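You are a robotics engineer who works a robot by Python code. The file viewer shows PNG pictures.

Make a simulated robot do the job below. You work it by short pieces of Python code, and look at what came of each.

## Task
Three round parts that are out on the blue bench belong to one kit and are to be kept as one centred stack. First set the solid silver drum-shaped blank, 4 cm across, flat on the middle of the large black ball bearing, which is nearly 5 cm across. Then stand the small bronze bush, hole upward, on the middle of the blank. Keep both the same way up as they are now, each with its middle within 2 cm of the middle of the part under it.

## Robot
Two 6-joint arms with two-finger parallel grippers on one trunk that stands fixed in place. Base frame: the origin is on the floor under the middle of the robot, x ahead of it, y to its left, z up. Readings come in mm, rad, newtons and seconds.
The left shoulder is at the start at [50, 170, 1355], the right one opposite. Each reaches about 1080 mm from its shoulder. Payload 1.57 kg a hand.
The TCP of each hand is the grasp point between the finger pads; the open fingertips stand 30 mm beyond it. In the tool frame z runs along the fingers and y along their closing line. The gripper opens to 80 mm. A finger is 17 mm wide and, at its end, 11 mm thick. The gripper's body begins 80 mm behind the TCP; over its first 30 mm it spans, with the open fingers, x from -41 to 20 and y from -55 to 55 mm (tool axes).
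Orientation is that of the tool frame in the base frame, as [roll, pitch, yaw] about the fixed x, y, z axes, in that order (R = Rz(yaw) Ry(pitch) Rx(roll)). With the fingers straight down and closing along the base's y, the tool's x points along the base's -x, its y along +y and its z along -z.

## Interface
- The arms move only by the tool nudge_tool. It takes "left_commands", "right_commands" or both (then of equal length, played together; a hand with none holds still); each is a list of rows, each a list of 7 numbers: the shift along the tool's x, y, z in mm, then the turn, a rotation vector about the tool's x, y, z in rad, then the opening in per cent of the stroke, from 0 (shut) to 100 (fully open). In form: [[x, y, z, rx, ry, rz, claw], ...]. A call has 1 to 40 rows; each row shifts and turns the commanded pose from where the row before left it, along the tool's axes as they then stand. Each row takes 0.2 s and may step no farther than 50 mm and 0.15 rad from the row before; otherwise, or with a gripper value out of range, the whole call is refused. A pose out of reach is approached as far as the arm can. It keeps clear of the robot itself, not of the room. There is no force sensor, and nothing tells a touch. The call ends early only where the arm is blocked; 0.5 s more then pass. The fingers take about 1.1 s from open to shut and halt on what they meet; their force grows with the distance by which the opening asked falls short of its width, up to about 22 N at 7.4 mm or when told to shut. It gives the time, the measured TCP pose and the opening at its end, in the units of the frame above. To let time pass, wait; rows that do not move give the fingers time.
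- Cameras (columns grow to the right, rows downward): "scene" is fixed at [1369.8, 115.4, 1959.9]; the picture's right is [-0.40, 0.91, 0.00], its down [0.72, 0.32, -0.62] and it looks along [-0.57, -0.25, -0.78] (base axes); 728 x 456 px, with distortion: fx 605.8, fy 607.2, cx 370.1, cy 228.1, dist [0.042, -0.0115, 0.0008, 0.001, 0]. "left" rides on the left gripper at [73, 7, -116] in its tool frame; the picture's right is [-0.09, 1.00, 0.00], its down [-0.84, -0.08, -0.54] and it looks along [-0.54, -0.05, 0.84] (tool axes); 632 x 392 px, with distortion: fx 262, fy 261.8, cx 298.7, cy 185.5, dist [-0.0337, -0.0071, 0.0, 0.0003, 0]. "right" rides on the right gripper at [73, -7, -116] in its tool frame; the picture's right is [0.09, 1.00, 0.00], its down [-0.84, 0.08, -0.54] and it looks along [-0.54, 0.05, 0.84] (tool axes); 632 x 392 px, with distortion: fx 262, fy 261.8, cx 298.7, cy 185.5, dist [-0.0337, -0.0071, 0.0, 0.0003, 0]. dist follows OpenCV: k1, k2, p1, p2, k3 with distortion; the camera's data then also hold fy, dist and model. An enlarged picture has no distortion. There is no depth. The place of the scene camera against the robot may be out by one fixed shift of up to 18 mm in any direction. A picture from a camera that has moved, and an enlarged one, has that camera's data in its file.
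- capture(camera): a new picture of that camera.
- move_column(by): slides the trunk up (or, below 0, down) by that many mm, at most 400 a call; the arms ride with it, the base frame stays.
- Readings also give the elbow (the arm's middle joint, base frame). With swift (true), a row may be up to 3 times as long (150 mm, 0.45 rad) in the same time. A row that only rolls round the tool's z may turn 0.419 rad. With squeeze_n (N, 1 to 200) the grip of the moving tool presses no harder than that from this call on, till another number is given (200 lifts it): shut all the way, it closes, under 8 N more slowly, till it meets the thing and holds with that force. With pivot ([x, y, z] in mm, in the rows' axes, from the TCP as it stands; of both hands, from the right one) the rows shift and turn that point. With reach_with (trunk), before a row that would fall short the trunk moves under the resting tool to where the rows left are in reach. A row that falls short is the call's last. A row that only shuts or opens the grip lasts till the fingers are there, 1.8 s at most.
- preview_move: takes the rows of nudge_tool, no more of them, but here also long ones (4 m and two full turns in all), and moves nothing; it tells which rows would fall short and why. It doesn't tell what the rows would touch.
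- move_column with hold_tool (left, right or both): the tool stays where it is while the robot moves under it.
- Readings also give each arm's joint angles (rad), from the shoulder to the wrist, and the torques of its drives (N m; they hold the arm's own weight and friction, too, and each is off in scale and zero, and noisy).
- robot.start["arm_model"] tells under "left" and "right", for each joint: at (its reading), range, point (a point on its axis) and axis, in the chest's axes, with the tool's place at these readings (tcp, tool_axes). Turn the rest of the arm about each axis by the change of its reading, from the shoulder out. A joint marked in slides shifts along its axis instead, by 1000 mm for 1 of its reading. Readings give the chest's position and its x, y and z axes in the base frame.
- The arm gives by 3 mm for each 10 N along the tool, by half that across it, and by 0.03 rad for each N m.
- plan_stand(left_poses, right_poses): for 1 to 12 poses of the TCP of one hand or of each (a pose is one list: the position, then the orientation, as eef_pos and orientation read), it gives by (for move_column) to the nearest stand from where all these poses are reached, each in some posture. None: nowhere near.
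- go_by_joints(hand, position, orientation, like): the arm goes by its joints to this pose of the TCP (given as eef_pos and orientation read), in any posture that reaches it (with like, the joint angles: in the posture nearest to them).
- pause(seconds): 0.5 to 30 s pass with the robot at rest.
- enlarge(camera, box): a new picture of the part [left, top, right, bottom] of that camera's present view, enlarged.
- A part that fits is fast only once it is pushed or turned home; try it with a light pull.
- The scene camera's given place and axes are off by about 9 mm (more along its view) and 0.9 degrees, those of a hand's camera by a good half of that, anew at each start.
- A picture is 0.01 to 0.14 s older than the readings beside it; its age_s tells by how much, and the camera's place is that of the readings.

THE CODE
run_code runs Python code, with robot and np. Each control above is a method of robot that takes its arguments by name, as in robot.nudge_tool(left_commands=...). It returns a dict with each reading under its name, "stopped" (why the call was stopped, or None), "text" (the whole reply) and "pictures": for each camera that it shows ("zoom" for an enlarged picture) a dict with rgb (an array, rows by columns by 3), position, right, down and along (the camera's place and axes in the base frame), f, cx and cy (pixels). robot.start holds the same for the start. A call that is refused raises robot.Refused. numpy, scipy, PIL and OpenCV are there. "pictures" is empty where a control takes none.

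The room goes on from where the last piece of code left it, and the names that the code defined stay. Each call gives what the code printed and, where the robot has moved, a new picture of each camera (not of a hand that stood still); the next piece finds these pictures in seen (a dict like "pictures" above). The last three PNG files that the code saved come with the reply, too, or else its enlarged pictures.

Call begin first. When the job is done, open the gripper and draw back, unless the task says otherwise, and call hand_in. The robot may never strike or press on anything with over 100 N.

Request:
begin()

```text
The code runs in /workdir/runs/start0.
time: 0.0
left_eef_pos: [792.8, 169.1, 1132.9]
left_orientation: [3.141, -0.001, 3.141]
left_opening: 80.0
left_joint angles: [0.0, 0.0, 0.162, 0.18, 0.0, -1.571, 0.0]
left_joint torques: [0.08, 0.02, -0.04, 0.05, 0.01, -0.01, 0.0]
left_elbow: [696.7, 171.8, 1354.4]
right_eef_pos: [499.0, -471.8, 1133.7]
right_orientation: [-3.141, -0.001, 3.141]
right_opening: 79.9
right_joint angles: [0.592, 0.0, 0.07, 0.07, 0.0, -1.571, -0.592]
right_joint torques: [0.07, -0.05, 0.28, -0.13, -0.02, -0.02, -0.02]
right_elbow: [415.3, -414.5, 1355.0]
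trunk travel left (down, up): [-860.0, 110.0]
chest position: [-0.0, 0.0, 1353.2]
chest axes: [[1.0, 0.0, -0.0005], [0.0, 1.0, 0.0004], [0.0005, -0.0004, 1.0]]
at 0 s; pictures: scene, right, left
```

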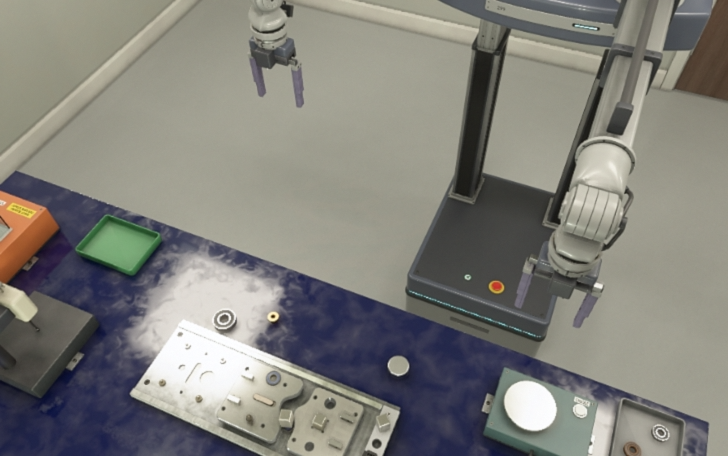

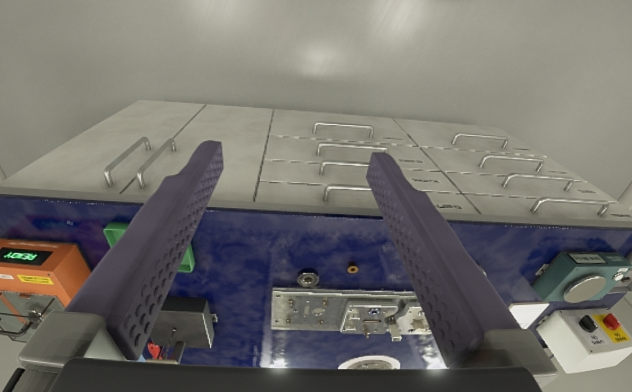

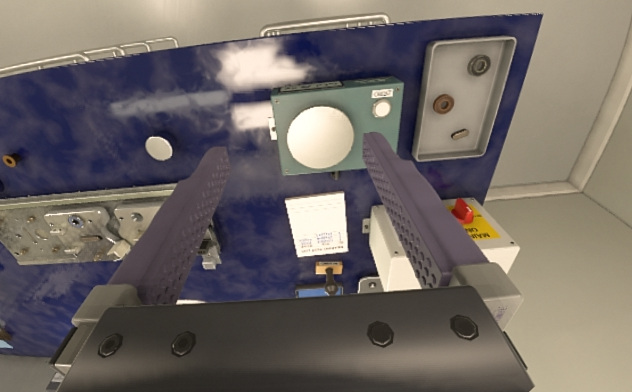

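```python
import json
from PIL import Image
print(robot.start.keys())
print(robot.start['text'])
for k,v in robot.start['pictures'].items():
    print(k,{a:b for a,b in v.items() if a!='rgb'})
print(robot.start['arm_model'])
def show(p,name):
    Image.fromarray(p['rgb']).save(name)
z=robot.enlarge(camera='scene',box=[190,280,310,355]); show(z['pictures']['zoom'],'a.png')
z=robot.enlarge(camera='scene',box=[340,330,460,405]); show(z['pictures']['zoom'],'b.png')
z=robot.enlarge(camera='scene',box=[100,230,480,456]); show(z['pictures']['zoom'],'c.png')
print({a:b for a,b in z['pictures']['zoom'].items() if a!='rgb'})
```

```text
dict_keys(['stopped', 'text', 'time', 'left_eef_pos', 'left_orientation', 'left_opening', 'left_joint angles', 'left_joint torques', 'left_elbow', 'right_eef_pos', 'right_orientation', 'right_opening', 'right_joint angles', 'right_joint torques', 'right_elbow', 'trunk travel left (down, up)', 'chest position', 'chest axes', 'pictures', 'arm_model'])
time: 0.0
left_eef_pos: [792.8, 169.1, 1132.9]
left_orientation: [3.141, -0.001, 3.141]
left_opening: 80.0
left_joint angles: [0.0, 0.0, 0.162, 0.18, 0.0, -1.571, 0.0]
left_joint torques: [0.08, 0.02, -0.04, 0.05, 0.01, -0.01, 0.0]
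left_elbow: [696.7, 171.8, 1354.4]
right_eef_pos: [499.0, -471.8, 1133.7]
right_orientation: [-3.141, -0.001, 3.141]
right_opening: 79.9
right_joint angles: [0.592, 0.0, 0.07, 0.07, 0.0, -1.571, -0.592]
right_joint torques: [0.07, -0.05, 0.28, -0.13, -0.02, -0.02, -0.02]
right_elbow: [415.3, -414.5, 1355.0]
trunk travel left (down, up): [-860.0, 110.0]
chest position: [-0.0, 0.0, 1353.2]
chest axes: [[1.0, 0.0, -0.0005], [0.0, 1.0, 0.0004], [0.0005, -0.0004, 1.0]]
scene {'position': array([1369.8,  115.4, 1959.9]), 'right': array([-0.4041,  0.9147,  0.    ]), 'down': array([ 0.7162,  0.3164, -0.622 ]), 'along': array([-0.569 , -0.2514, -0.783 ]), 'f': 605.8, 'cx': 370.1, 'cy': 228.1, 'fy': 607.2, 'dist': array([ 0.042 , -0.0115,  0.0008,  0.001 ,  0.    ]), 'model': 'radial', 'age_s': 0.042}
right {'position': array([ 424.7, -478.4, 1250.1]), 'right': array([-9.170e-02,  9.958e-01,  8.000e-04]), 'down': array([0.8378, 0.0767, 0.5406]), 'along': array([ 0.5383,  0.0503, -0.8412]), 'f': 262.0, 'cx': 298.7, 'cy': 185.5, 'fy': 261.8, 'dist': array([-0.0337, -0.0071,  0.    ,  0.0003,  0.    ]), 'model': 'radial', 'age_s': 0.049}
left {'position': array([ 721.9,  176.3, 1249.8]), 'right': array([ 9.220e-02,  9.958e-01, -1.000e-04]), 'down': array([ 0.8367, -0.0774,  0.5422]), 'along': array([ 0.5399, -0.05  , -0.8402]), 'f': 262.0, 'cx': 298.7, 'cy': 185.5, 'fy': 261.8, 'dist': array([-0.0337, -0.0071,  0.    ,  0.0003,  0.    ]), 'model': 'radial', 'age_s': 0.047}
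{'left': {'at': [0.0, 0.0, 0.16214, 0.18029, 0.0, -1.57097, 0.0], 'range': [[-1.8675, 1.8675], [0.0, 0.0], [0.0, 0.24435], [0.0, 0.24435], [-2.86234, 2.86234], [-2.00713, 2.00713], [-3.00197, 3.00197]], 'point': [[49.3, 170.5, -109.4], [49.3, 170.6, 0.6], [491.5, 170.6, 0.9], [691.8, 170.6, 1.0], [691.8, 170.6, 1.0], [791.8, 170.6, 1.0], [791.8, 170.5, -64.0]], 'axis': [[-0.0005, 0.0004, 1.0], [0.0, 0.0, 0.0], [1.0, 0.0, 0.0006], [1.0, 0.0, 0.0006], [-1.0, 0.0, -0.0006], [0.0, -1.0, 0.0004], [-0.0005, 0.0004, 1.0]], 'slides': [False, False, True, True, False, False, False], 'tcp': [791.9, 170.5, -219.0], 'tool_axes': [[-1.0, 0.0, -0.0005], [0.0, 1.0, -0.0004], [0.0005, -0.0004, -1.0]]}, 'right': {'at': [0.59202, 0.0, 0.06981, 0.06981, -0.00017, -1.57062, -0.59202], 'range': [[-1.8675, 1.8675], [0.0, 0.0], [0.0, 0.24435], [0.0, 0.24435], [-2.86234, 2.86234], [-2.00713, 2.00713], [-3.00197, 3.00197]], 'point': [[49.3, -169.5, -109.2], [49.3, -169.4, 0.8], [339.5, -364.6, 1.0], [414.0, -414.7, 1.1], [414.0, -414.7, 1.1], [497.0, -470.5, 1.2], [497.0, -470.6, -63.8]], 'axis': [[0.0005, -0.0004, -1.0], [0.0, 0.0, 0.0], [0.8298, -0.5581, 0.0007], [0.8298, -0.5581, 0.0007], [0.8298, -0.5581, 0.0007], [-0.5581, -0.8298, 0.0001], [0.0006, -0.0006, -1.0]], 'slides': [False, False, True, True, False, False, False], 'tcp': [497.1, -470.6, -218.8], 'tool_axes': [[-1.0, 0.0001, -0.0006], [0.0001, 1.0, -0.0006], [0.0006, -0.0006, -1.0]]}}
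{'position': array([1369.8,  115.4, 1959.9]), 'right': array([-0.4041,  0.9147,  0.    ]), 'down': array([ 0.7162,  0.3164, -0.622 ]), 'along': array([-0.569 , -0.2514, -0.783 ]), 'f': 1166.3, 'cx': 516.6, 'cy': 11.8, 'age_s': 0.042}
at 0 s; pictures: a.png, b.png, c.png
```

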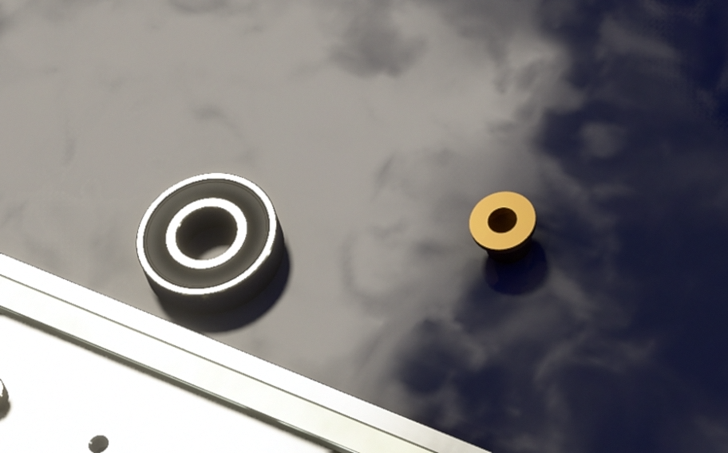

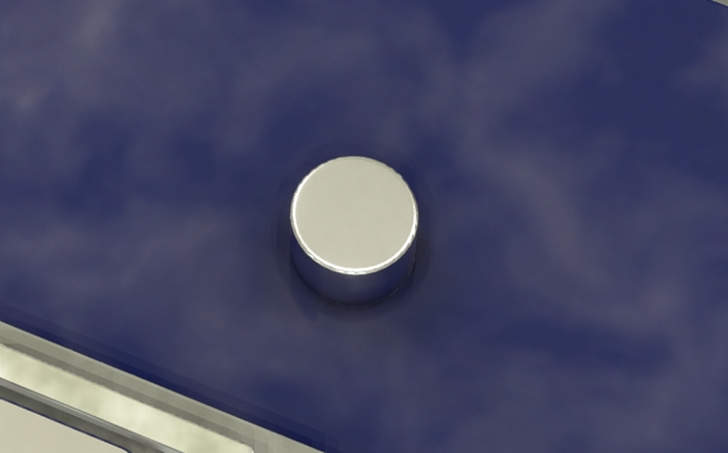

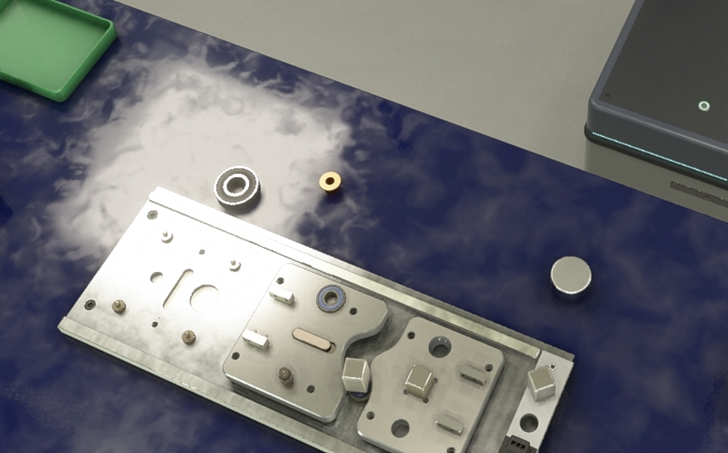

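```python
import cv2
from scipy.spatial.transform import Rotation as Rot
def ray(p,u,v):
    K=np.array([[p['f'],0,p['cx']],[0,p.get('fy',p['f']),p['cy']],[0,0,1.]])
    d=p.get('dist',None)
    if d is None: x=(u-p['cx'])/p['f']; y=(v-p['cy'])/p.get('fy',p['f'])
    else:
        x,y=cv2.undistortPointsIter(np.array([[[u,v]]],float),K,np.array(d,float),None,None,(3,100,1e-9))[0,0]
    r=p['right']*x+p['down']*y+p['along']
    return np.array(p['position'],float),r/np.linalg.norm(r)
def tri(rs):
    A=np.zeros((3,3));b=np.zeros(3)
    for o,d in rs:
        M=np.eye(3)-np.outer(d,d);A+=M;b+=M@o
    X=np.linalg.solve(A,b)
    return X,[float(np.linalg.norm(np.cross(X-o,d))) for o,d in rs]
def onz(p,u,v,z):
    o,d=ray(p,u,v); return o+d*(z-o[2])/d[2]
def proj(p,X):
    X=np.atleast_2d(X)-p['position']
    c=np.stack([X@p['right'],X@p['down'],X@p['along']],1)
    K=np.array([[p['f'],0,p['cx']],[0,p.get('fy',p['f']),p['cy']],[0,0,1.]])
    d=np.array(p.get('dist',np.zeros(5)),float)
    return cv2.projectPoints(c,np.zeros(3),np.zeros(3),K,d)[0][:,0]
P=robot.start['pictures']
print('bearing',tri([ray(P['scene'],224.3,318.6),ray(P['right'],308,278)]))
print('bush',tri([ray(P['scene'],272.9,316.4),ray(P['right'],352.5,269),ray(P['left'],9,160)]))
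print('blank',tri([ray(P['scene'],398.3,365.4),ray(P['left'],158.5,148)]))
z=robot.enlarge(camera='right',box=[270,235,400,315]); show(z['pictures']['zoom'],'a.png')
z=robot.enlarge(camera='left',box=[0,100,200,224]); show(z['pictures']['zoom'],'b.png')
z=robot.enlarge(camera='left',box=[400,20,560,170]); show(z['pictures']['zoom'],'c.png')
```

```text
bearing (array([ 913.93020563, -412.49781503,  868.74724039]), [0.5384301060098805, 0.5384301060095699])
bush (array([ 867.50573166, -323.36533209,  876.30745749]), [5.143979423115975, 2.45026797056663, 5.352938578179555])
blank (array([870.22068807, -49.05381238, 883.98003661]), [4.64136015901584, 4.641360159015925])
at 0 s; pictures: a.png, b.png, c.png
```

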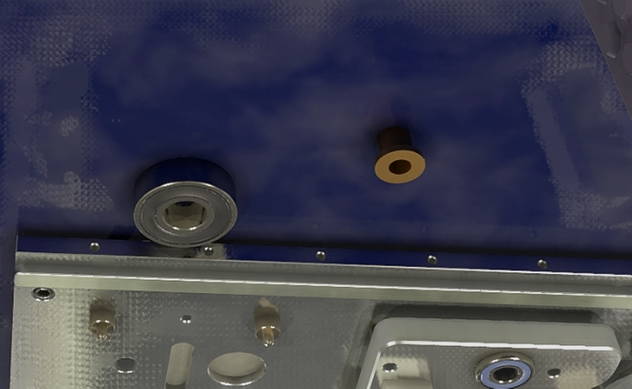

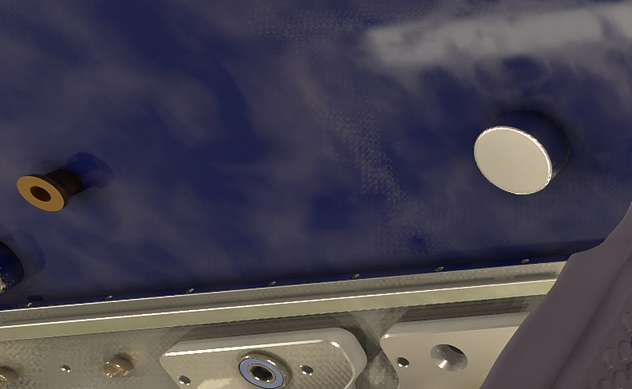

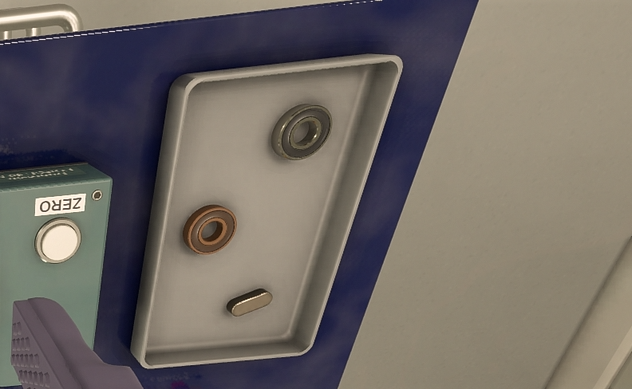

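```python
for uv in [(20,172),(200,237),(405,310),(708,423)]:
    print(uv,onz(P['scene'],*uv,855))
for uv in [(20,194),(300,212),(620,231)]:
    print(uv,onz(P['right'],*uv,855))
print(robot.preview_move(left_commands=[[320,0,0,0,0,0,100]])['text'])
print(robot.preview_move(right_commands=[[-300,100,0,0,0,0,100],[0,0,20,0,0,0,100],[0,0,20,0,0,0,100],[0,0,20,0,0,0,100],[0,0,50,0,0,0,100]])['text'])
print(robot.plan_stand(right_poses=[[914,-412,920,3.1416,0,3.1416]]))
print(robot.plan_stand(right_poses=[[870,-49,890,3.1416,0,3.1416]]))
```

```text
(20, 172) [  755.58760896 -1107.10268274   855.        ]
(200, 237) [ 748.49829037 -586.29059711  855.        ]
(405, 310) [737.83330856 -83.67164941 855.        ]
(708, 423) [732.66726969 510.2463639  855.        ]
(20, 194) [ 746.29767711 -990.89806105  855.        ]
(300, 212) [ 737.52117968 -446.74702075  855.        ]
(620, 231) [732.51738555 270.71821529 855.        ]
every row is in reach
right hand would fall short: row 2, 3, 4, 5 (row 2: the arm can't take that pose from this posture; short by 20.0 mm and 0.0 rad; no clear posture reaches the last pose from here; with reach_with the robot looks for a place from which the rows are in reach)
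{'stopped': None, 'text': 'by: None', 'by': None, 'pictures': {}}
{'stopped': None, 'text': 'by: None', 'by': None, 'pictures': {}}
at 0 s; pictures: scene
```

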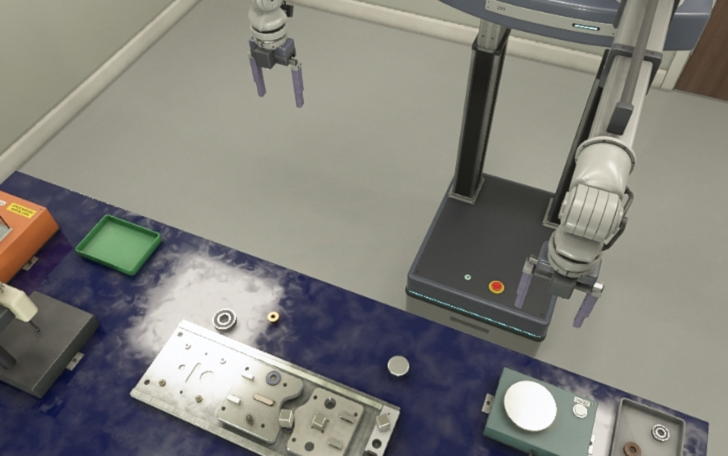

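```python
S={}
def upd(r):
    for k in r:
        if k not in('pictures','text'): S[k]=r[k]
    return r
upd(robot.start)
def pose(h):
    return np.array(S[h+'_eef_pos'],float),Rot.from_euler('xyz',S[h+'_orientation'])
def Rdown(yaw=0,lean=0):
    # yaw: heading of the hand (camera behind); lean>0: fingertips point outward
    return Rot.from_euler('z',yaw)*Rot.from_euler('y',-lean)*Rot.from_matrix(np.diag([-1,1,-1.]))
def rows_to(h,p1,R1,claw,step=30,astep=0.1,p0=None,R0=None):
    if p0 is None: p0,R0=pose(h)
    p1=np.array(p1,float)
    rv=(R0.inv()*R1).as_rotvec()
    n=int(max(1,np.ceil(np.linalg.norm(p1-p0)/step),np.ceil(np.linalg.norm(rv)/astep)))
    rows=[];R=R0
    for i in range(n):
        d=R.inv().apply((p1-p0)/n)
        rows.append([*map(float,d),*map(float,rv/n),claw])
        R=R*Rot.from_rotvec(rv/n)
    return rows
def rep(h='right'):
    p,R=pose(h); print(h,'pos',p,'ori',S[h+'_orientation'],'open',S[h+'_opening'],'q',S[h+'_joint angles'],'stopped',S['stopped'],'t',S['time'])
def go(h,p1,R1,claw,step=30,astep=0.1,**k):
    r=upd(robot.nudge_tool(**{h+'_commands':rows_to(h,p1,R1,claw,step,astep)},**k)); rep(h); return r
pl,Rl=pose('left')
r=go('left',[480,260,pl[2]],Rdown(0),100,step=35)
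print(r['text'])
pr,Rr=pose('right')
for tgt,R in [([870,-49],Rdown(0)),([914,-412],Rdown(0)),([867,-323],Rdown(0))]:
    print(robot.preview_move(right_commands=rows_to('right',[*tgt,pr[2]],R,100))['text'])
```

```text
left pos [ 480.3  260.4 1134. ] ori [3.141, 0.001, 3.141] open 80.0 q [0.209, 0.0, 0.012, 0.028, 0.0, -1.569, -0.209] stopped None t 2.5
time: 2.5
left_eef_pos: [480.3, 260.4, 1134.0]
left_orientation: [3.141, 0.001, 3.141]
left_opening: 80.0
left_joint angles: [0.209, 0.0, 0.012, 0.028, 0.0, -1.569, -0.209]
left_joint torques: [-0.33, -0.03, -0.02, 0.13, -0.08, -0.11, 0.01]
left_elbow: [381.2, 239.1, 1351.4]
right_eef_pos: [498.6, -471.3, 1133.9]
right_orientation: [-3.141, -0.001, 3.141]
right_opening: 79.9
right_joint angles: [0.592, 0.0, 0.07, 0.07, 0.0, -1.571, -0.592]
right_joint torques: [0.03, -0.04, 0.01, -0.21, -0.02, 0.02, -0.01]
right_elbow: [415.3, -414.5, 1355.0]
left joints allow a turn about the tool's z of: [2.793, -3.142]
trunk travel left (down, up): [-860.0, 110.0]
chest position: [0.8, 0.3, 1354.0]
chest axes: [[1.0, -0.0001, -0.0001], [0.0001, 1.0, 0.0003], [0.0001, -0.0003, 1.0]]
every row is in reach
right hand would fall short: row 14 (row 14: joint 2, 3 at its end (1 is at the shoulder); short by 25.0 mm and 0.0 rad; no clear posture reaches the last pose from here; with reach_with the robot looks for a place from which the rows are in reach)
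every row is in reach
at 3 s; pictures: scene, left
```

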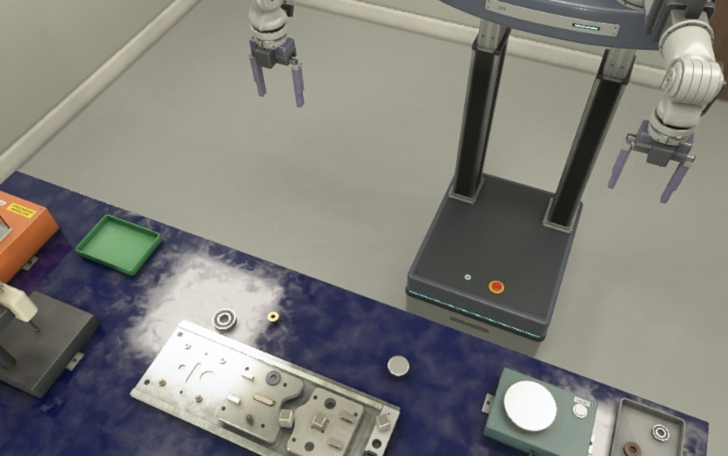

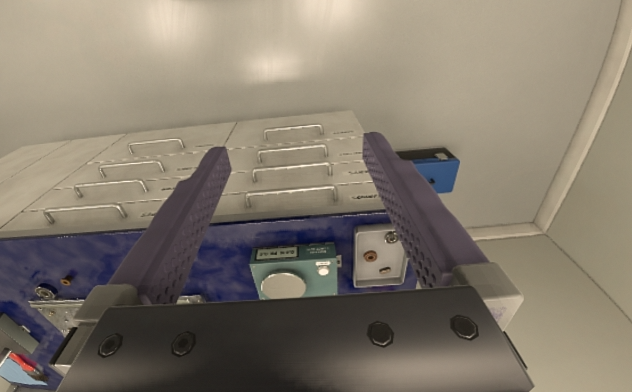

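```python
views=[]
def snap(tag):
    c=robot.capture(camera='right'); upd(c) if 'right_eef_pos' in c else None
    p=c['pictures']['right']; views.append((tag,p,pose('right'))); return p
def col(by):
    r=upd(robot.move_column(by=float(by))); rep('right'); return r
go('right',[840,-370,pr[2]],Rdown(0),100,step=35)
p=snap('v0')
Z={}
def zoom_at(X,half=40,name=None,cam='right',p=None):
    if p is None: p=robot.capture(camera=cam)['pictures'][cam]
    u,v=proj(p,X)[0]
    H,W=p['rgb'].shape[:2]
    hw=half*W/H
    l=int(np.clip(u-hw,0,W-2*hw));t=int(np.clip(v-half,0,H-2*half))
    z=robot.enlarge(camera=cam,box=[l,t,int(l+2*hw),int(t+2*half)])['pictures']['zoom']
    if name: show(z,name)
    return z
Z['be0']=zoom_at([914,-412,869],33,'a.png',p=p)
Z['bu0']=zoom_at([867,-323,876],33,'b.png',p=p)
```

```text
right pos [ 837.7 -370.2 1132.9] ori [-3.141, -0.002, 3.141] open 79.9 q [0.25, 0.0, 0.206, 0.206, 0.0, -1.571, -0.25] stopped None t 5.8
at 6 s; pictures: scene, right, a.png, b.png
```

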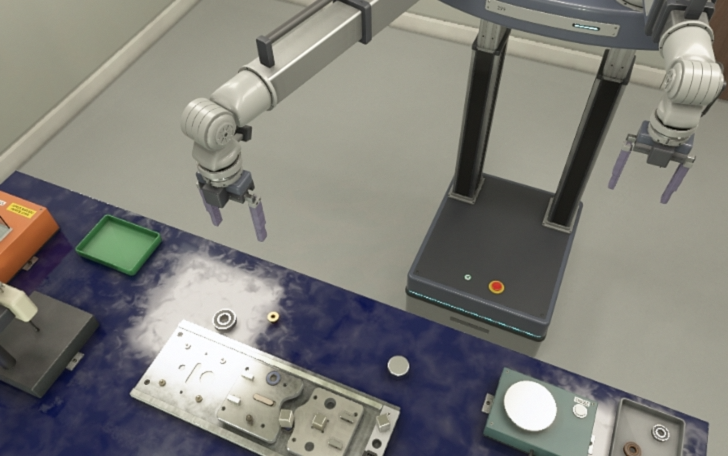

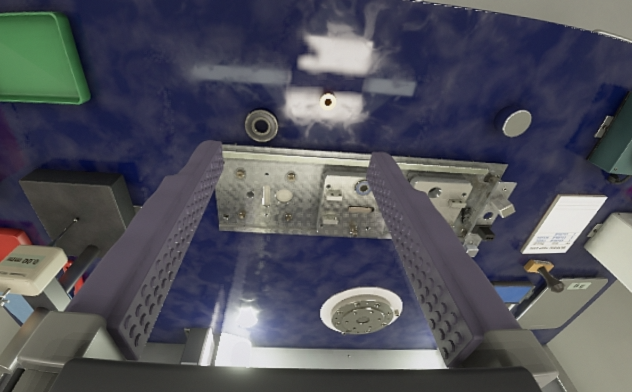

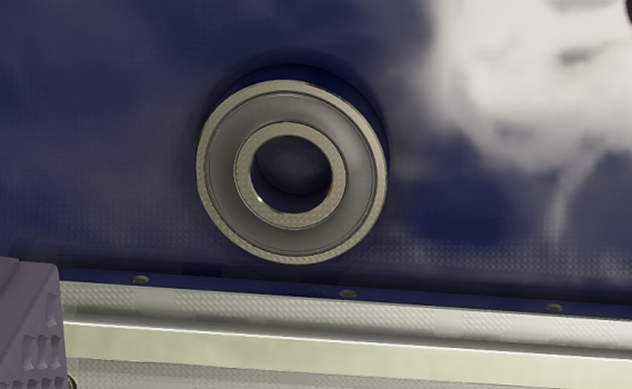

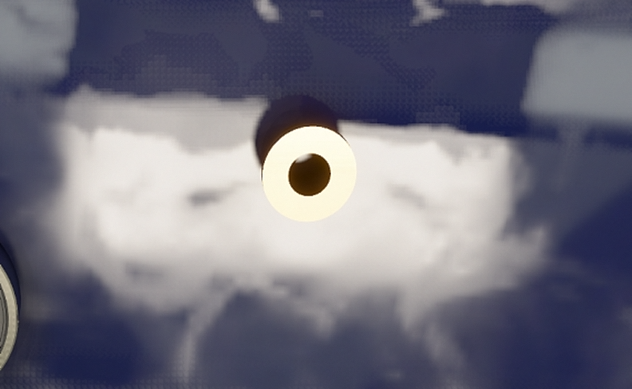

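```python
Z['bl0']=zoom_at([870,-49,884],33,'c.png',p=p)
col(-140)
p=snap('v1')
Z['be1']=zoom_at([912,-415,869],40,'a.png',p=p)
Z['bu1']=zoom_at([867,-323,876],33,'b.png',p=p)
```

```text
right pos [ 837.3 -370.4  993.1] ori [-3.141, -0.002, 3.141] open 79.9 q [0.25, 0.0, 0.206, 0.206, 0.0, -1.571, -0.25] stopped None t 7.9
at 8 s; pictures: scene, right, left, c.png, a.png, b.png
```

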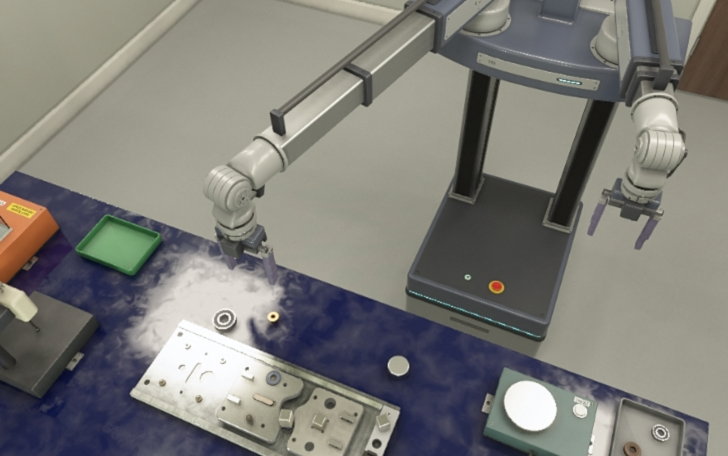

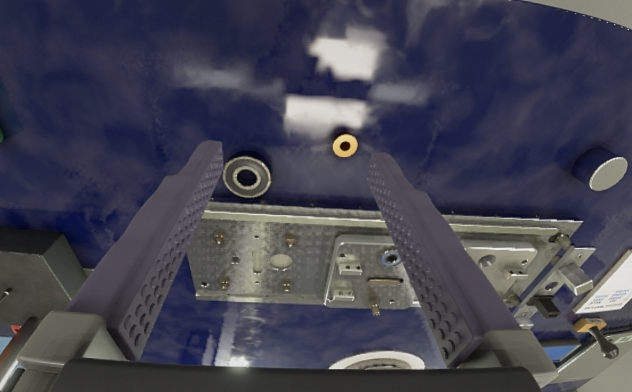

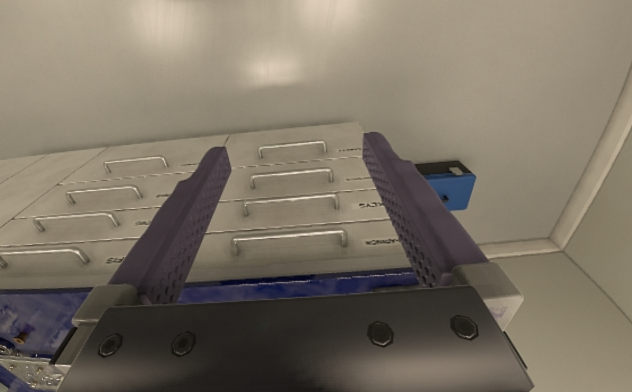

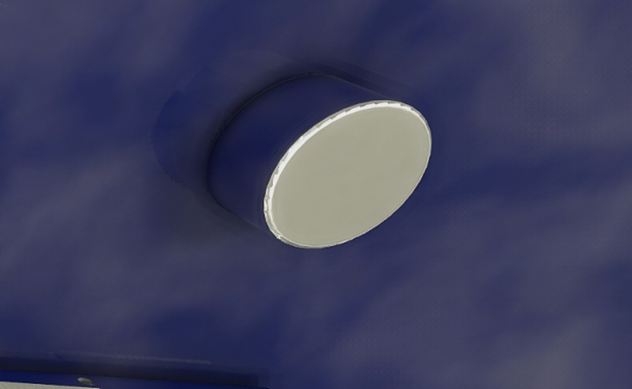

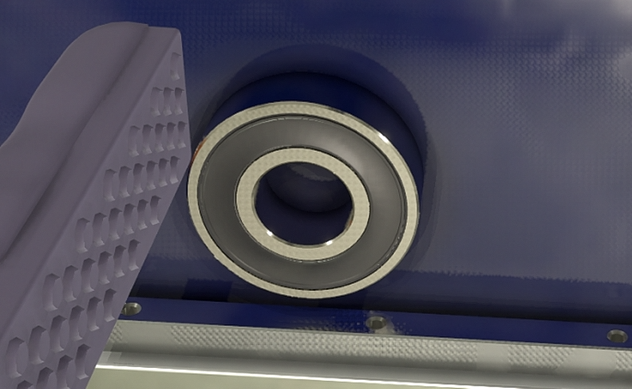

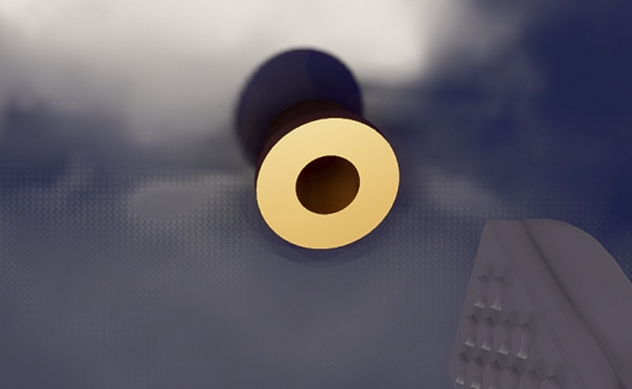

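```python
print('be',tri([ray(Z['be0'],291,172),ray(Z['be1'],303,202)]))
print('bu',tri([ray(Z['bu0'],309.5,174),ray(Z['bu1'],327.5,184)]))
z0=pose('right')[0][2]
go('right',[780,-230,z0],Rdown(0),100,step=30)
p=snap('v2')
Z['be2']=zoom_at([912,-415,869],33,'a.png',p=p)
Z['bu2']=zoom_at([867,-323,876],33,'b.png',p=p)
Z['bl2']=zoom_at([870,-49,884],33,'c.png',p=p)
```

```text
be (array([ 897.70675433, -416.13900477,  893.97521628]), [0.9633780882952171, 0.963378088295166])
bu (array([ 853.86766122, -328.80608788,  901.35769752]), [0.5607468392006862, 0.5607468392006372])
right pos [ 782.  -231.3  994.1] ori [-3.141, -0.001, 3.141] open 79.9 q [0.084, 0.0, 0.166, 0.166, 0.0, -1.571, -0.084] stopped None t 9.7
at 10 s; pictures: scene, right, a.png, b.png, c.png
```

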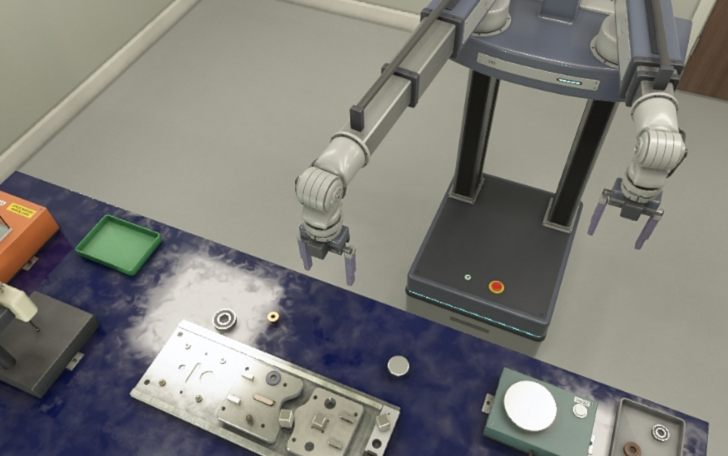

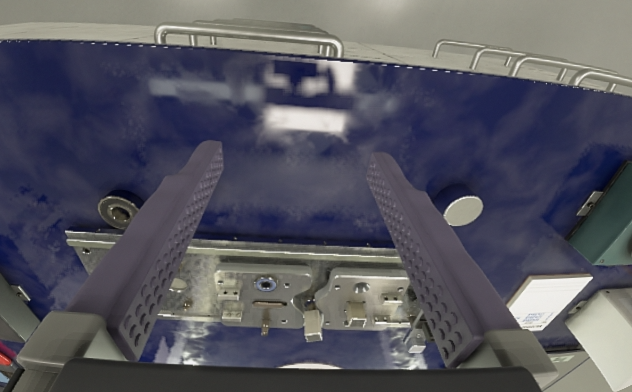

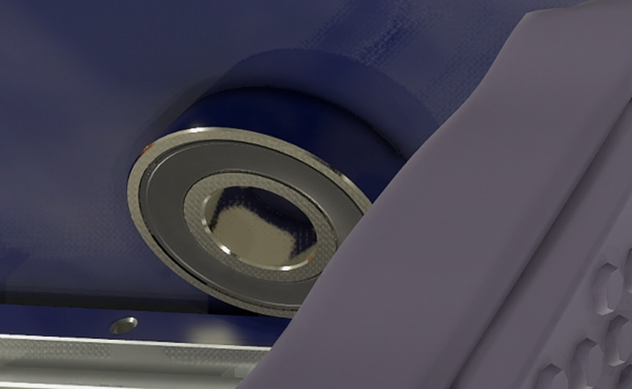

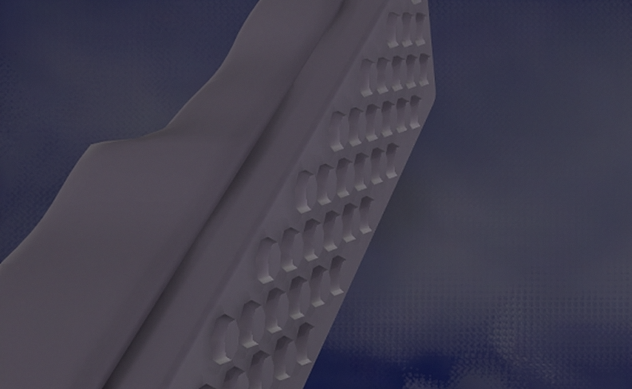

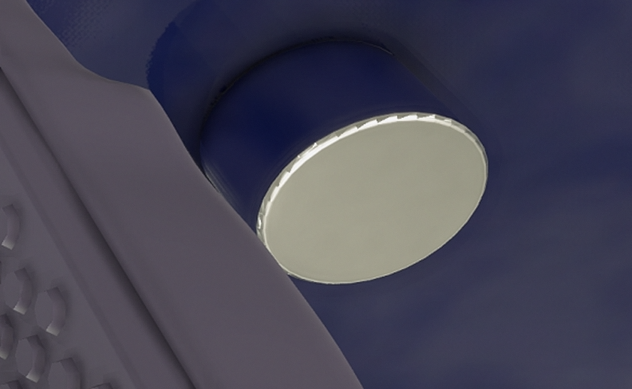

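```python
print('be',tri([ray(Z['be0'],291,172),ray(Z['be1'],303,202),ray(Z['be2'],259,227)]))
print('be',tri([ray(Z['be1'],303,202),ray(Z['be2'],259,227)]))
print('bl',tri([ray(Z['bl0'],347,174),ray(Z['bl2'],372,199)]))
go('right',[830,-55,z0],Rdown(0),100,step=30)
p=snap('v3')
Z['be3']=zoom_at([900,-415,890],33,'a.png',p=p)
Z['bu3']=zoom_at([856,-328,898],33,'b.png',p=p)
Z['bl3']=zoom_at([860,-55,900],40,'c.png',p=p)
```

```text
be (array([ 901.17073932, -416.02132771,  889.69600469]), [2.5345956773590466, 0.5137887805316227, 2.9179265712678775])
be (array([ 902.78010472, -415.60617034,  889.04231056]), [1.644608420455693, 1.6446084204556843])
bl (array([856.34980605, -56.03526241, 901.95668423]), [2.032698110599779, 2.0326981105997053])
right pos [827.7 -51.7 992.6] ori [3.141, 0.005, 3.14] open 79.9 q [-0.15, 0.0, 0.192, 0.192, 0.0, -1.564, 0.15] stopped None t 11.7
at 12 s; pictures: scene, right, a.png, b.png, c.png
```

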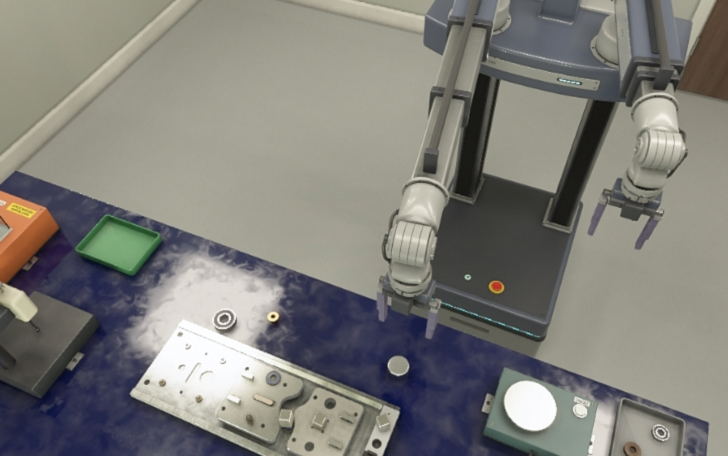

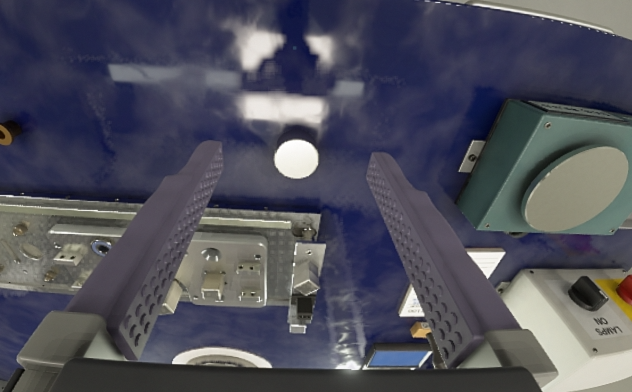

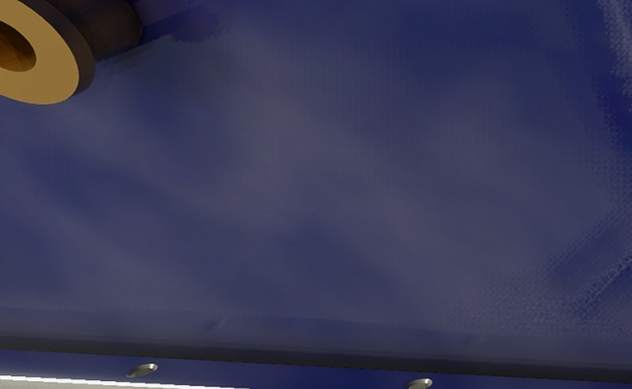

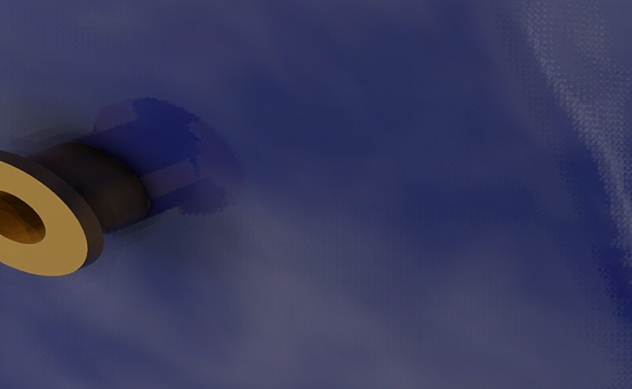

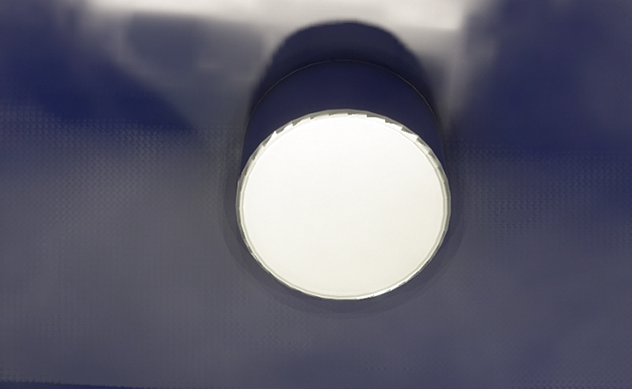

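```python
L=220.0
def rows_w(h,xy,R1,claw,step=30,astep=0.1):
    # moves with the wrist centre at its fixed height
    p0,R0=pose(h)
    W0=p0-L*R0.apply([0,0,1.])
    W1=np.array([*xy,0.])-L*R1.apply([0,0,1.]); W1[2]=W0[2]
    rv=(R0.inv()*R1).as_rotvec()
    p1=W1+L*R1.apply([0,0,1.])
    n=int(max(1,np.ceil(np.linalg.norm(p1-p0)/step),np.ceil(np.linalg.norm(rv)/astep)))
    rows=[];R=R0;pp=p0
    for i in range(1,n+1):
        Rn=R0*Rot.from_rotvec(rv*i/n)
        pn=W0+(W1-W0)*i/n+L*Rn.apply([0,0,1.])
        rows.append([*map(float,R.inv().apply(pn-pp)),*map(float,rv/n),claw])
        R=Rn;pp=pn
    return rows
def gw(xy,R1,claw,step=30,astep=0.1,h='right',**k):
    r=upd(robot.nudge_tool(**{h+'_commands':rows_w(h,xy,R1,claw,step,astep)},**k)); rep(h); return r
B=[858,-56,900]
gw([858,-85],Rdown(1.4),100,astep=0.14)
p=snap('v4'); Z['bl4']=zoom_at(B,40,'a.png',p=p)
gw([845,-55],Rdown(0),100,astep=0.14)
gw([858,-25],Rdown(-1.4),100,astep=0.14)
p=snap('v5'); Z['bl5']=zoom_at(B,40,'b.png',p=p); Z['bu5']=zoom_at([856,-328,898],33,None,p=p)
gw([850,-55],Rdown(0,0.1),100,astep=0.14)
p=snap('v6'); Z['bl6']=zoom_at(B,40,'c.png',p=p)
```

```text
right pos [859.5 -86.5 992.8] ori [-3.142, -0.002, -1.741] open 79.9 q [-0.103, 0.0, 0.206, 0.206, -0.002, -1.571, -1.299] stopped None t 14.3
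right pos [844.8 -54.4 994.1] ori [-3.14, -0.004, -3.141] open 79.9 q [-0.143, 0.0, 0.201, 0.201, 0.002, -1.571, 0.143] stopped None t 17.0
right pos [855.8 -26.  993.4] ori [3.134, -0.004, 1.738] open 79.9 q [-0.176, 0.0, 0.208, 0.208, 0.003, -1.562, 1.58] stopped None t 19.6
right pos [851.3 -55.2 995.2] ori [3.141, 0.093, -3.137] open 79.9 q [-0.147, 0.0, 0.194, 0.194, -0.014, -1.477, 0.141] stopped None t 22.2
at 22 s; pictures: scene, right, a.png, b.png, c.png
```

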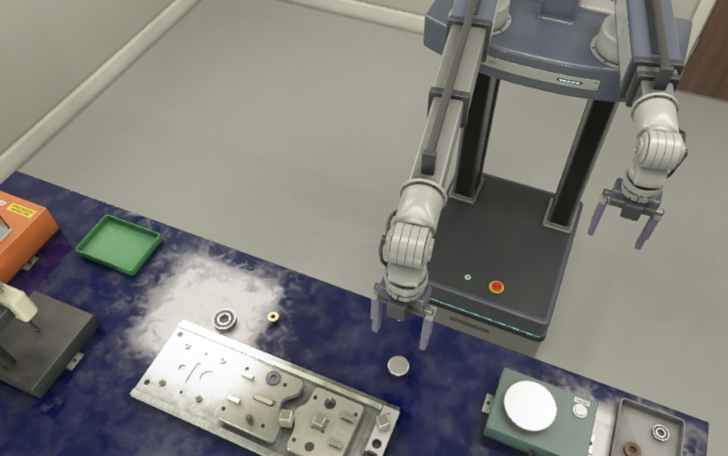

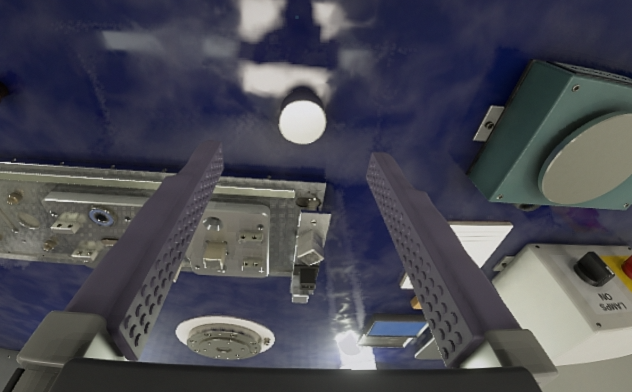

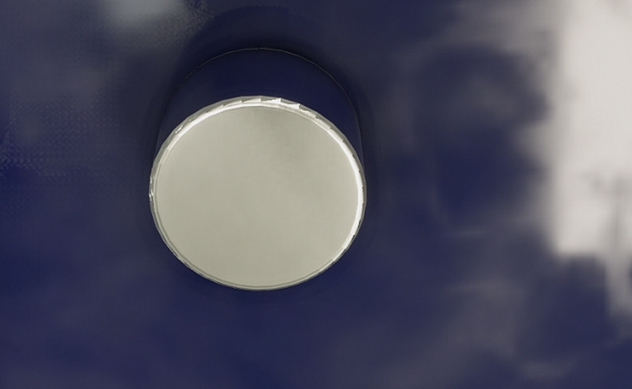

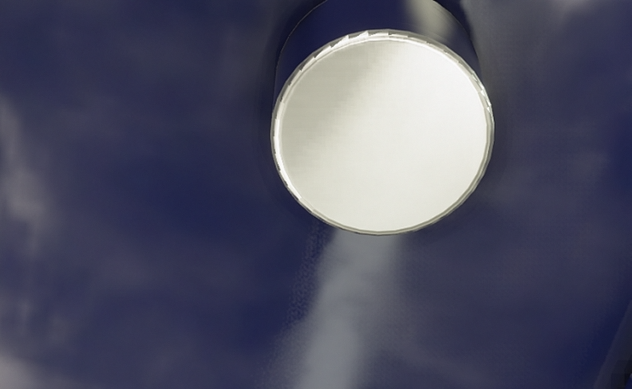

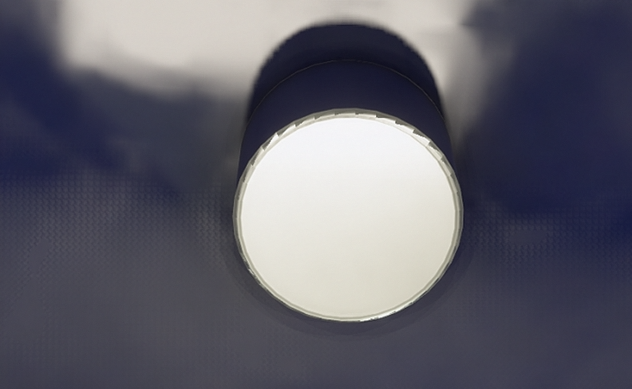

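```python
from scipy.optimize import least_squares
VP={t:ps for t,_,ps in views}
def outline(z,seed,fn):
    im=z['rgb'].astype(int); m=fn(im).astype(np.uint8)
    m=cv2.morphologyEx(m,cv2.MORPH_CLOSE,np.ones((5,5),np.uint8))
    n,lab=cv2.connectedComponents(m); k=lab[seed[1],seed[0]]
    c=max(cv2.findContours((lab==k).astype(np.uint8),cv2.RETR_EXTERNAL,cv2.CHAIN_APPROX_NONE)[0],key=len)[:,0].astype(float)
    keep=np.ones(len(c),bool)
    for it in range(6):
        (cx,cy),(a,b),ang=cv2.fitEllipse(c[keep].astype(np.float32))
        t=np.radians(ang);d=c-[cx,cy]
        r=np.hypot((d@[np.cos(t),np.sin(t)])/(a/2),(d@[-np.sin(t),np.cos(t)])/(b/2))
        e=np.abs(r-1)*(a+b)/4; keep=e<max(1.2,np.percentile(e,75))
    th=np.linspace(0,2*np.pi,16,endpoint=False)
    return np.array([cx,cy])+np.outer(np.cos(th)*a/2,[np.cos(t),np.sin(t)])+np.outer(np.sin(th)*b/2,[-np.sin(t),np.cos(t)])
obs=[]
grey=lambda im:(im[...,1]>95)&(im[...,1]>=im[...,2]-4)
gold=lambda im:(im[...,0]>130)&(im[...,0]-im[...,2]>30)
for k,seed in [('bl0',(347,174)),('bl2',(372,199)),('bl3',(343,205)),('bl4',(258,195)),('bl5',(383,135)),('bl6',(348,215))]:
    obs.append(('bl',k,outline(Z[k],seed,grey)))
obs.append(('bu','bu1',outline(Z['bu1'],(280,190),gold)))
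obs.append(('bu','bu0',np.array([[263,176],[310,126],[356,172],[309,221]],float)))
obs.append(('bu','bu3',np.array([[0,160],[48,186],[80,221],[88,250],[80,268],[52,276],[20,269],[0,259]],float)))
obs.append(('be','be0',np.array([[196,168],[289,79],[386,176],[296,264]],float)))
obs.append(('be','be1',np.array([[188,194],[292,101],[418,211],[314,298]],float)))
obs.append(('be','be2',np.array([[127,187],[150,144],[200,127],[290,146],[350,185],[270,315],[200,293],[150,248]],float)))
tiles=[]
for o,k,pts in obs:
    im=Z[k]['rgb'].copy()
    for q in pts: cv2.circle(im,tuple(np.round(q).astype(int)),3,(255,0,0),-1)
    tiles.append(cv2.resize(im,(421,260)))
Image.fromarray(np.vstack([np.hstack(tiles[i:i+3]) for i in range(0,12,3)])).save('a.png')
def corr(p,Rt,c):
    q=dict(p); D=Rt*Rot.from_rotvec(c[3:6])*Rt.inv()
    q['position']=p['position']+Rt.apply(c[:3])
    for a in('right','down','along'): q[a]=D.apply(p[a])
    return q
names=['bl','bu','be']
def res(x,split=False):
    c=x[:6];out=[]
    for o,k,pts in obs:
        i=6+4*names.index(o);X=x[i:i+3];r=x[i+3]
        q=corr(Z[k],VP['v'+k[2:]][1],c)
        e=np.array([np.linalg.norm(onz(q,u,v,X[2])[:2]-X[:2])-r for u,v in pts])
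        out.append(e*np.sqrt(4/len(e))/0.5)
    if split: return out
    return np.concatenate(out+[c[:3]/3,c[3:]/0.006])
x0=np.array([0,0,0,0,0,0,858,-56,900,20,855,-328,900,11,900,-416,890,23.5])
s=least_squares(res,x0,x_scale=[1]*3+[.003]*3+[1]*12)
np.set_printoptions(precision=3,suppress=True)
print(s.x[:6]);print(s.x[6:].reshape(3,4))
print(np.sqrt(np.diag(np.linalg.inv(s.jac.T@s.jac))))
for (o,k,_),e in zip(obs,res(s.x,True)): print(k,np.sqrt((e**2).sum()/4)*0.5)
```

```text
[-6.748 -0.735  0.896 -0.016 -0.008  0.007]
[[ 869.208  -49.195  902.008   19.672]
 [ 867.473 -323.316  890.562   11.047]
 [ 909.839 -413.396  888.763   23.289]]
[0.506 0.451 2.497 0.002 0.002 0.001 0.221 0.219 2.642 0.112 0.564 0.372
 2.522 0.153 0.687 0.397 2.553 0.161]
bl0 0.453539998871015
bl2 0.6781395819658504
bl3 0.20057828881735307
bl4 0.4201161825593664
bl5 0.4141116853967527
bl6 0.32181487786738877
bu1 0.09598190285610204
bu0 0.27944550463833767
bu3 0.27347718887384537
be0 0.44883860231865885
be1 0.48029398175984
be2 0.7633012762613555
at 22 s; pictures: a.png
```

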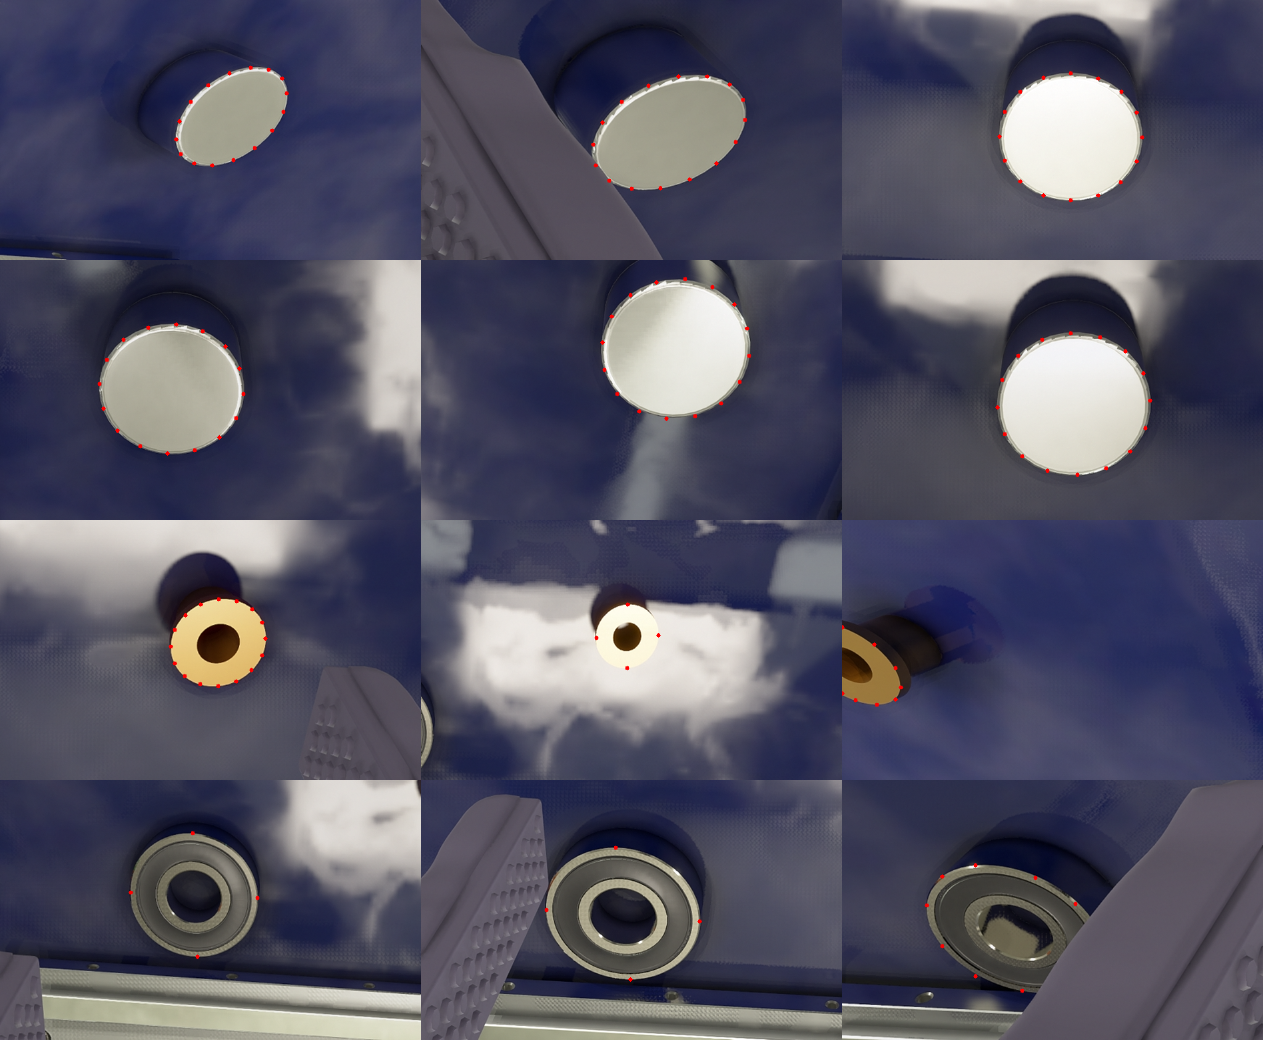

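```python
C=s.x[:6].copy();F=s.x[6:].reshape(3,4).copy()
def height(k,uv,X,r):
    q=corr(Z[k],VP['v'+k[2:]][1],C)
    zs=np.arange(850,X[2],0.1)
    e=[np.linalg.norm(onz(q,*uv,z)[:2]-X[:2])-r for z in zs]
    return [round(zs[i],1) for i in range(len(zs)-1) if e[i]*e[i+1]<0]
print(height('bl4',(262,48),F[0],20),height('bl3',(340,60),F[0],20),height('bl6',(340,59),F[0],20),height('bl2',(290,47),F[0],20),height('bl0',(240,108),F[0],20))
print(height('be1',(305,71),F[2],23.5),height('be2',(260,86),F[2],23.5))
for r in(7,7.5,8): print(r,height('bu3',(145,192),F[1],r))
p=robot.capture(camera='right')['pictures']['right']
pt,Rt=pose('right')
for nm,box in [('a.png',[170,125,270,187]),('b.png',[330,135,430,197])]:
    z=robot.enlarge(camera='right',box=box)['pictures']['zoom']; Z[nm]=z
    im=z['rgb'].copy()
    for cc,colr in[(np.zeros(6),(255,0,0)),(C,(0,255,0))]:
        q=corr(z,Rt,cc)
        for y in(-40,40):
            for x in(-8.5,0,8.5):
                for zz in (30,0):
                    uv=proj(q,pt+Rt.apply([x,y,zz]))[0]; cv2.circle(im,tuple(np.round(uv).astype(int)),3,colr,-1)
    Image.fromarray(im).save(nm)
```

```text
[np.float64(879.0)] [np.float64(879.7)] [np.float64(879.0)] [np.float64(879.5)] [np.float64(878.3)]
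[np.float64(874.7)] [np.float64(876.1)]
7 [np.float64(864.9), np.float64(874.2)]
7.5 [np.float64(864.4), np.float64(874.7)]
8 [np.float64(863.9), np.float64(875.2)]
at 22 s; pictures: a.png, b.png
```

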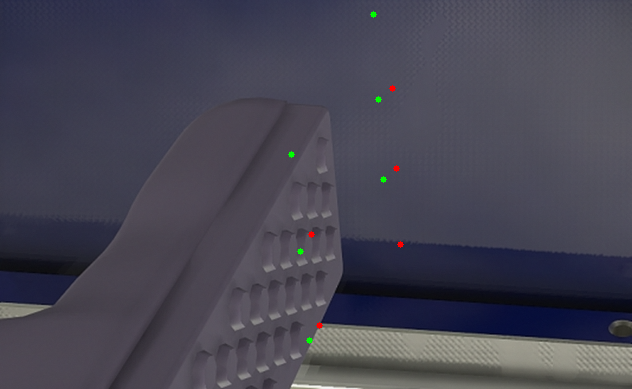

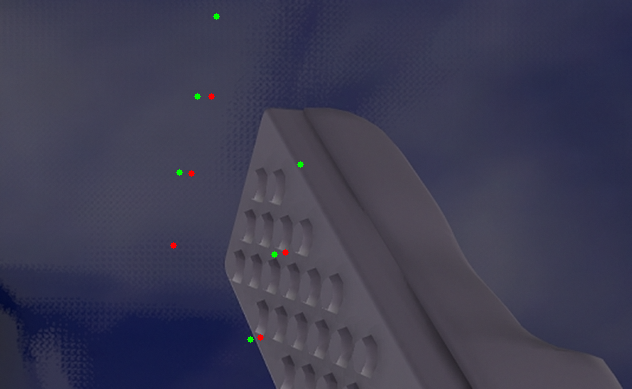

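```python
B=F[0,:3].copy()
gw([850,-125],Rot.from_euler('x',0.6)*Rdown(0),100,astep=0.12)
p=snap('v7'); Z['bl7']=zoom_at(B,40,'a.png',p=p)
gw([850,-55],Rdown(0),100,astep=0.12)
gw([850,25],Rot.from_euler('x',-0.6)*Rdown(0),100,astep=0.12)
p=snap('v8'); Z['bl8']=zoom_at(B,40,'b.png',p=p)
gw([850,-55],Rdown(0),100,astep=0.12)
gw([760,-55],Rdown(0,0.55),100,astep=0.12)
p=snap('v9'); Z['bl9']=zoom_at(B,40,'c.png',p=p)
```

```text
right pos [ 849.5 -124.1 1033. ] ori [2.54, 0.007, 3.135] open 79.9 q [0.098, 0.0, 0.201, 0.201, 0.6, -1.62, -0.08] stopped None t 24.6
right pos [848.2 -55.3 994.5] ori [3.141, 0.0, -3.138] open 79.9 q [-0.141, 0.0, 0.202, 0.202, 0.002, -1.571, 0.14] stopped None t 26.2
right pos [ 850.3   24.9 1032.6] ori [-2.543, -0.001, -3.14] open 79.9 q [-0.379, 0.0, 0.23, 0.23, -0.567, -1.78, 0.316] stopped None t 28.8
right pos [850.6 -56.7 994.4] ori [-3.136, 0.0, -3.139] open 79.9 q [-0.141, 0.0, 0.204, 0.204, -0.003, -1.571, 0.14] stopped None t 30.4
right pos [ 761.3  -54.6 1026.1] ori [3.138, 0.548, 3.139] open 79.9 q [-0.19, 0.0, 0.103, 0.103, -0.113, -1.033, 0.222] stopped None t 32.2
at 32 s; pictures: scene, right, a.png, b.png, c.png
```

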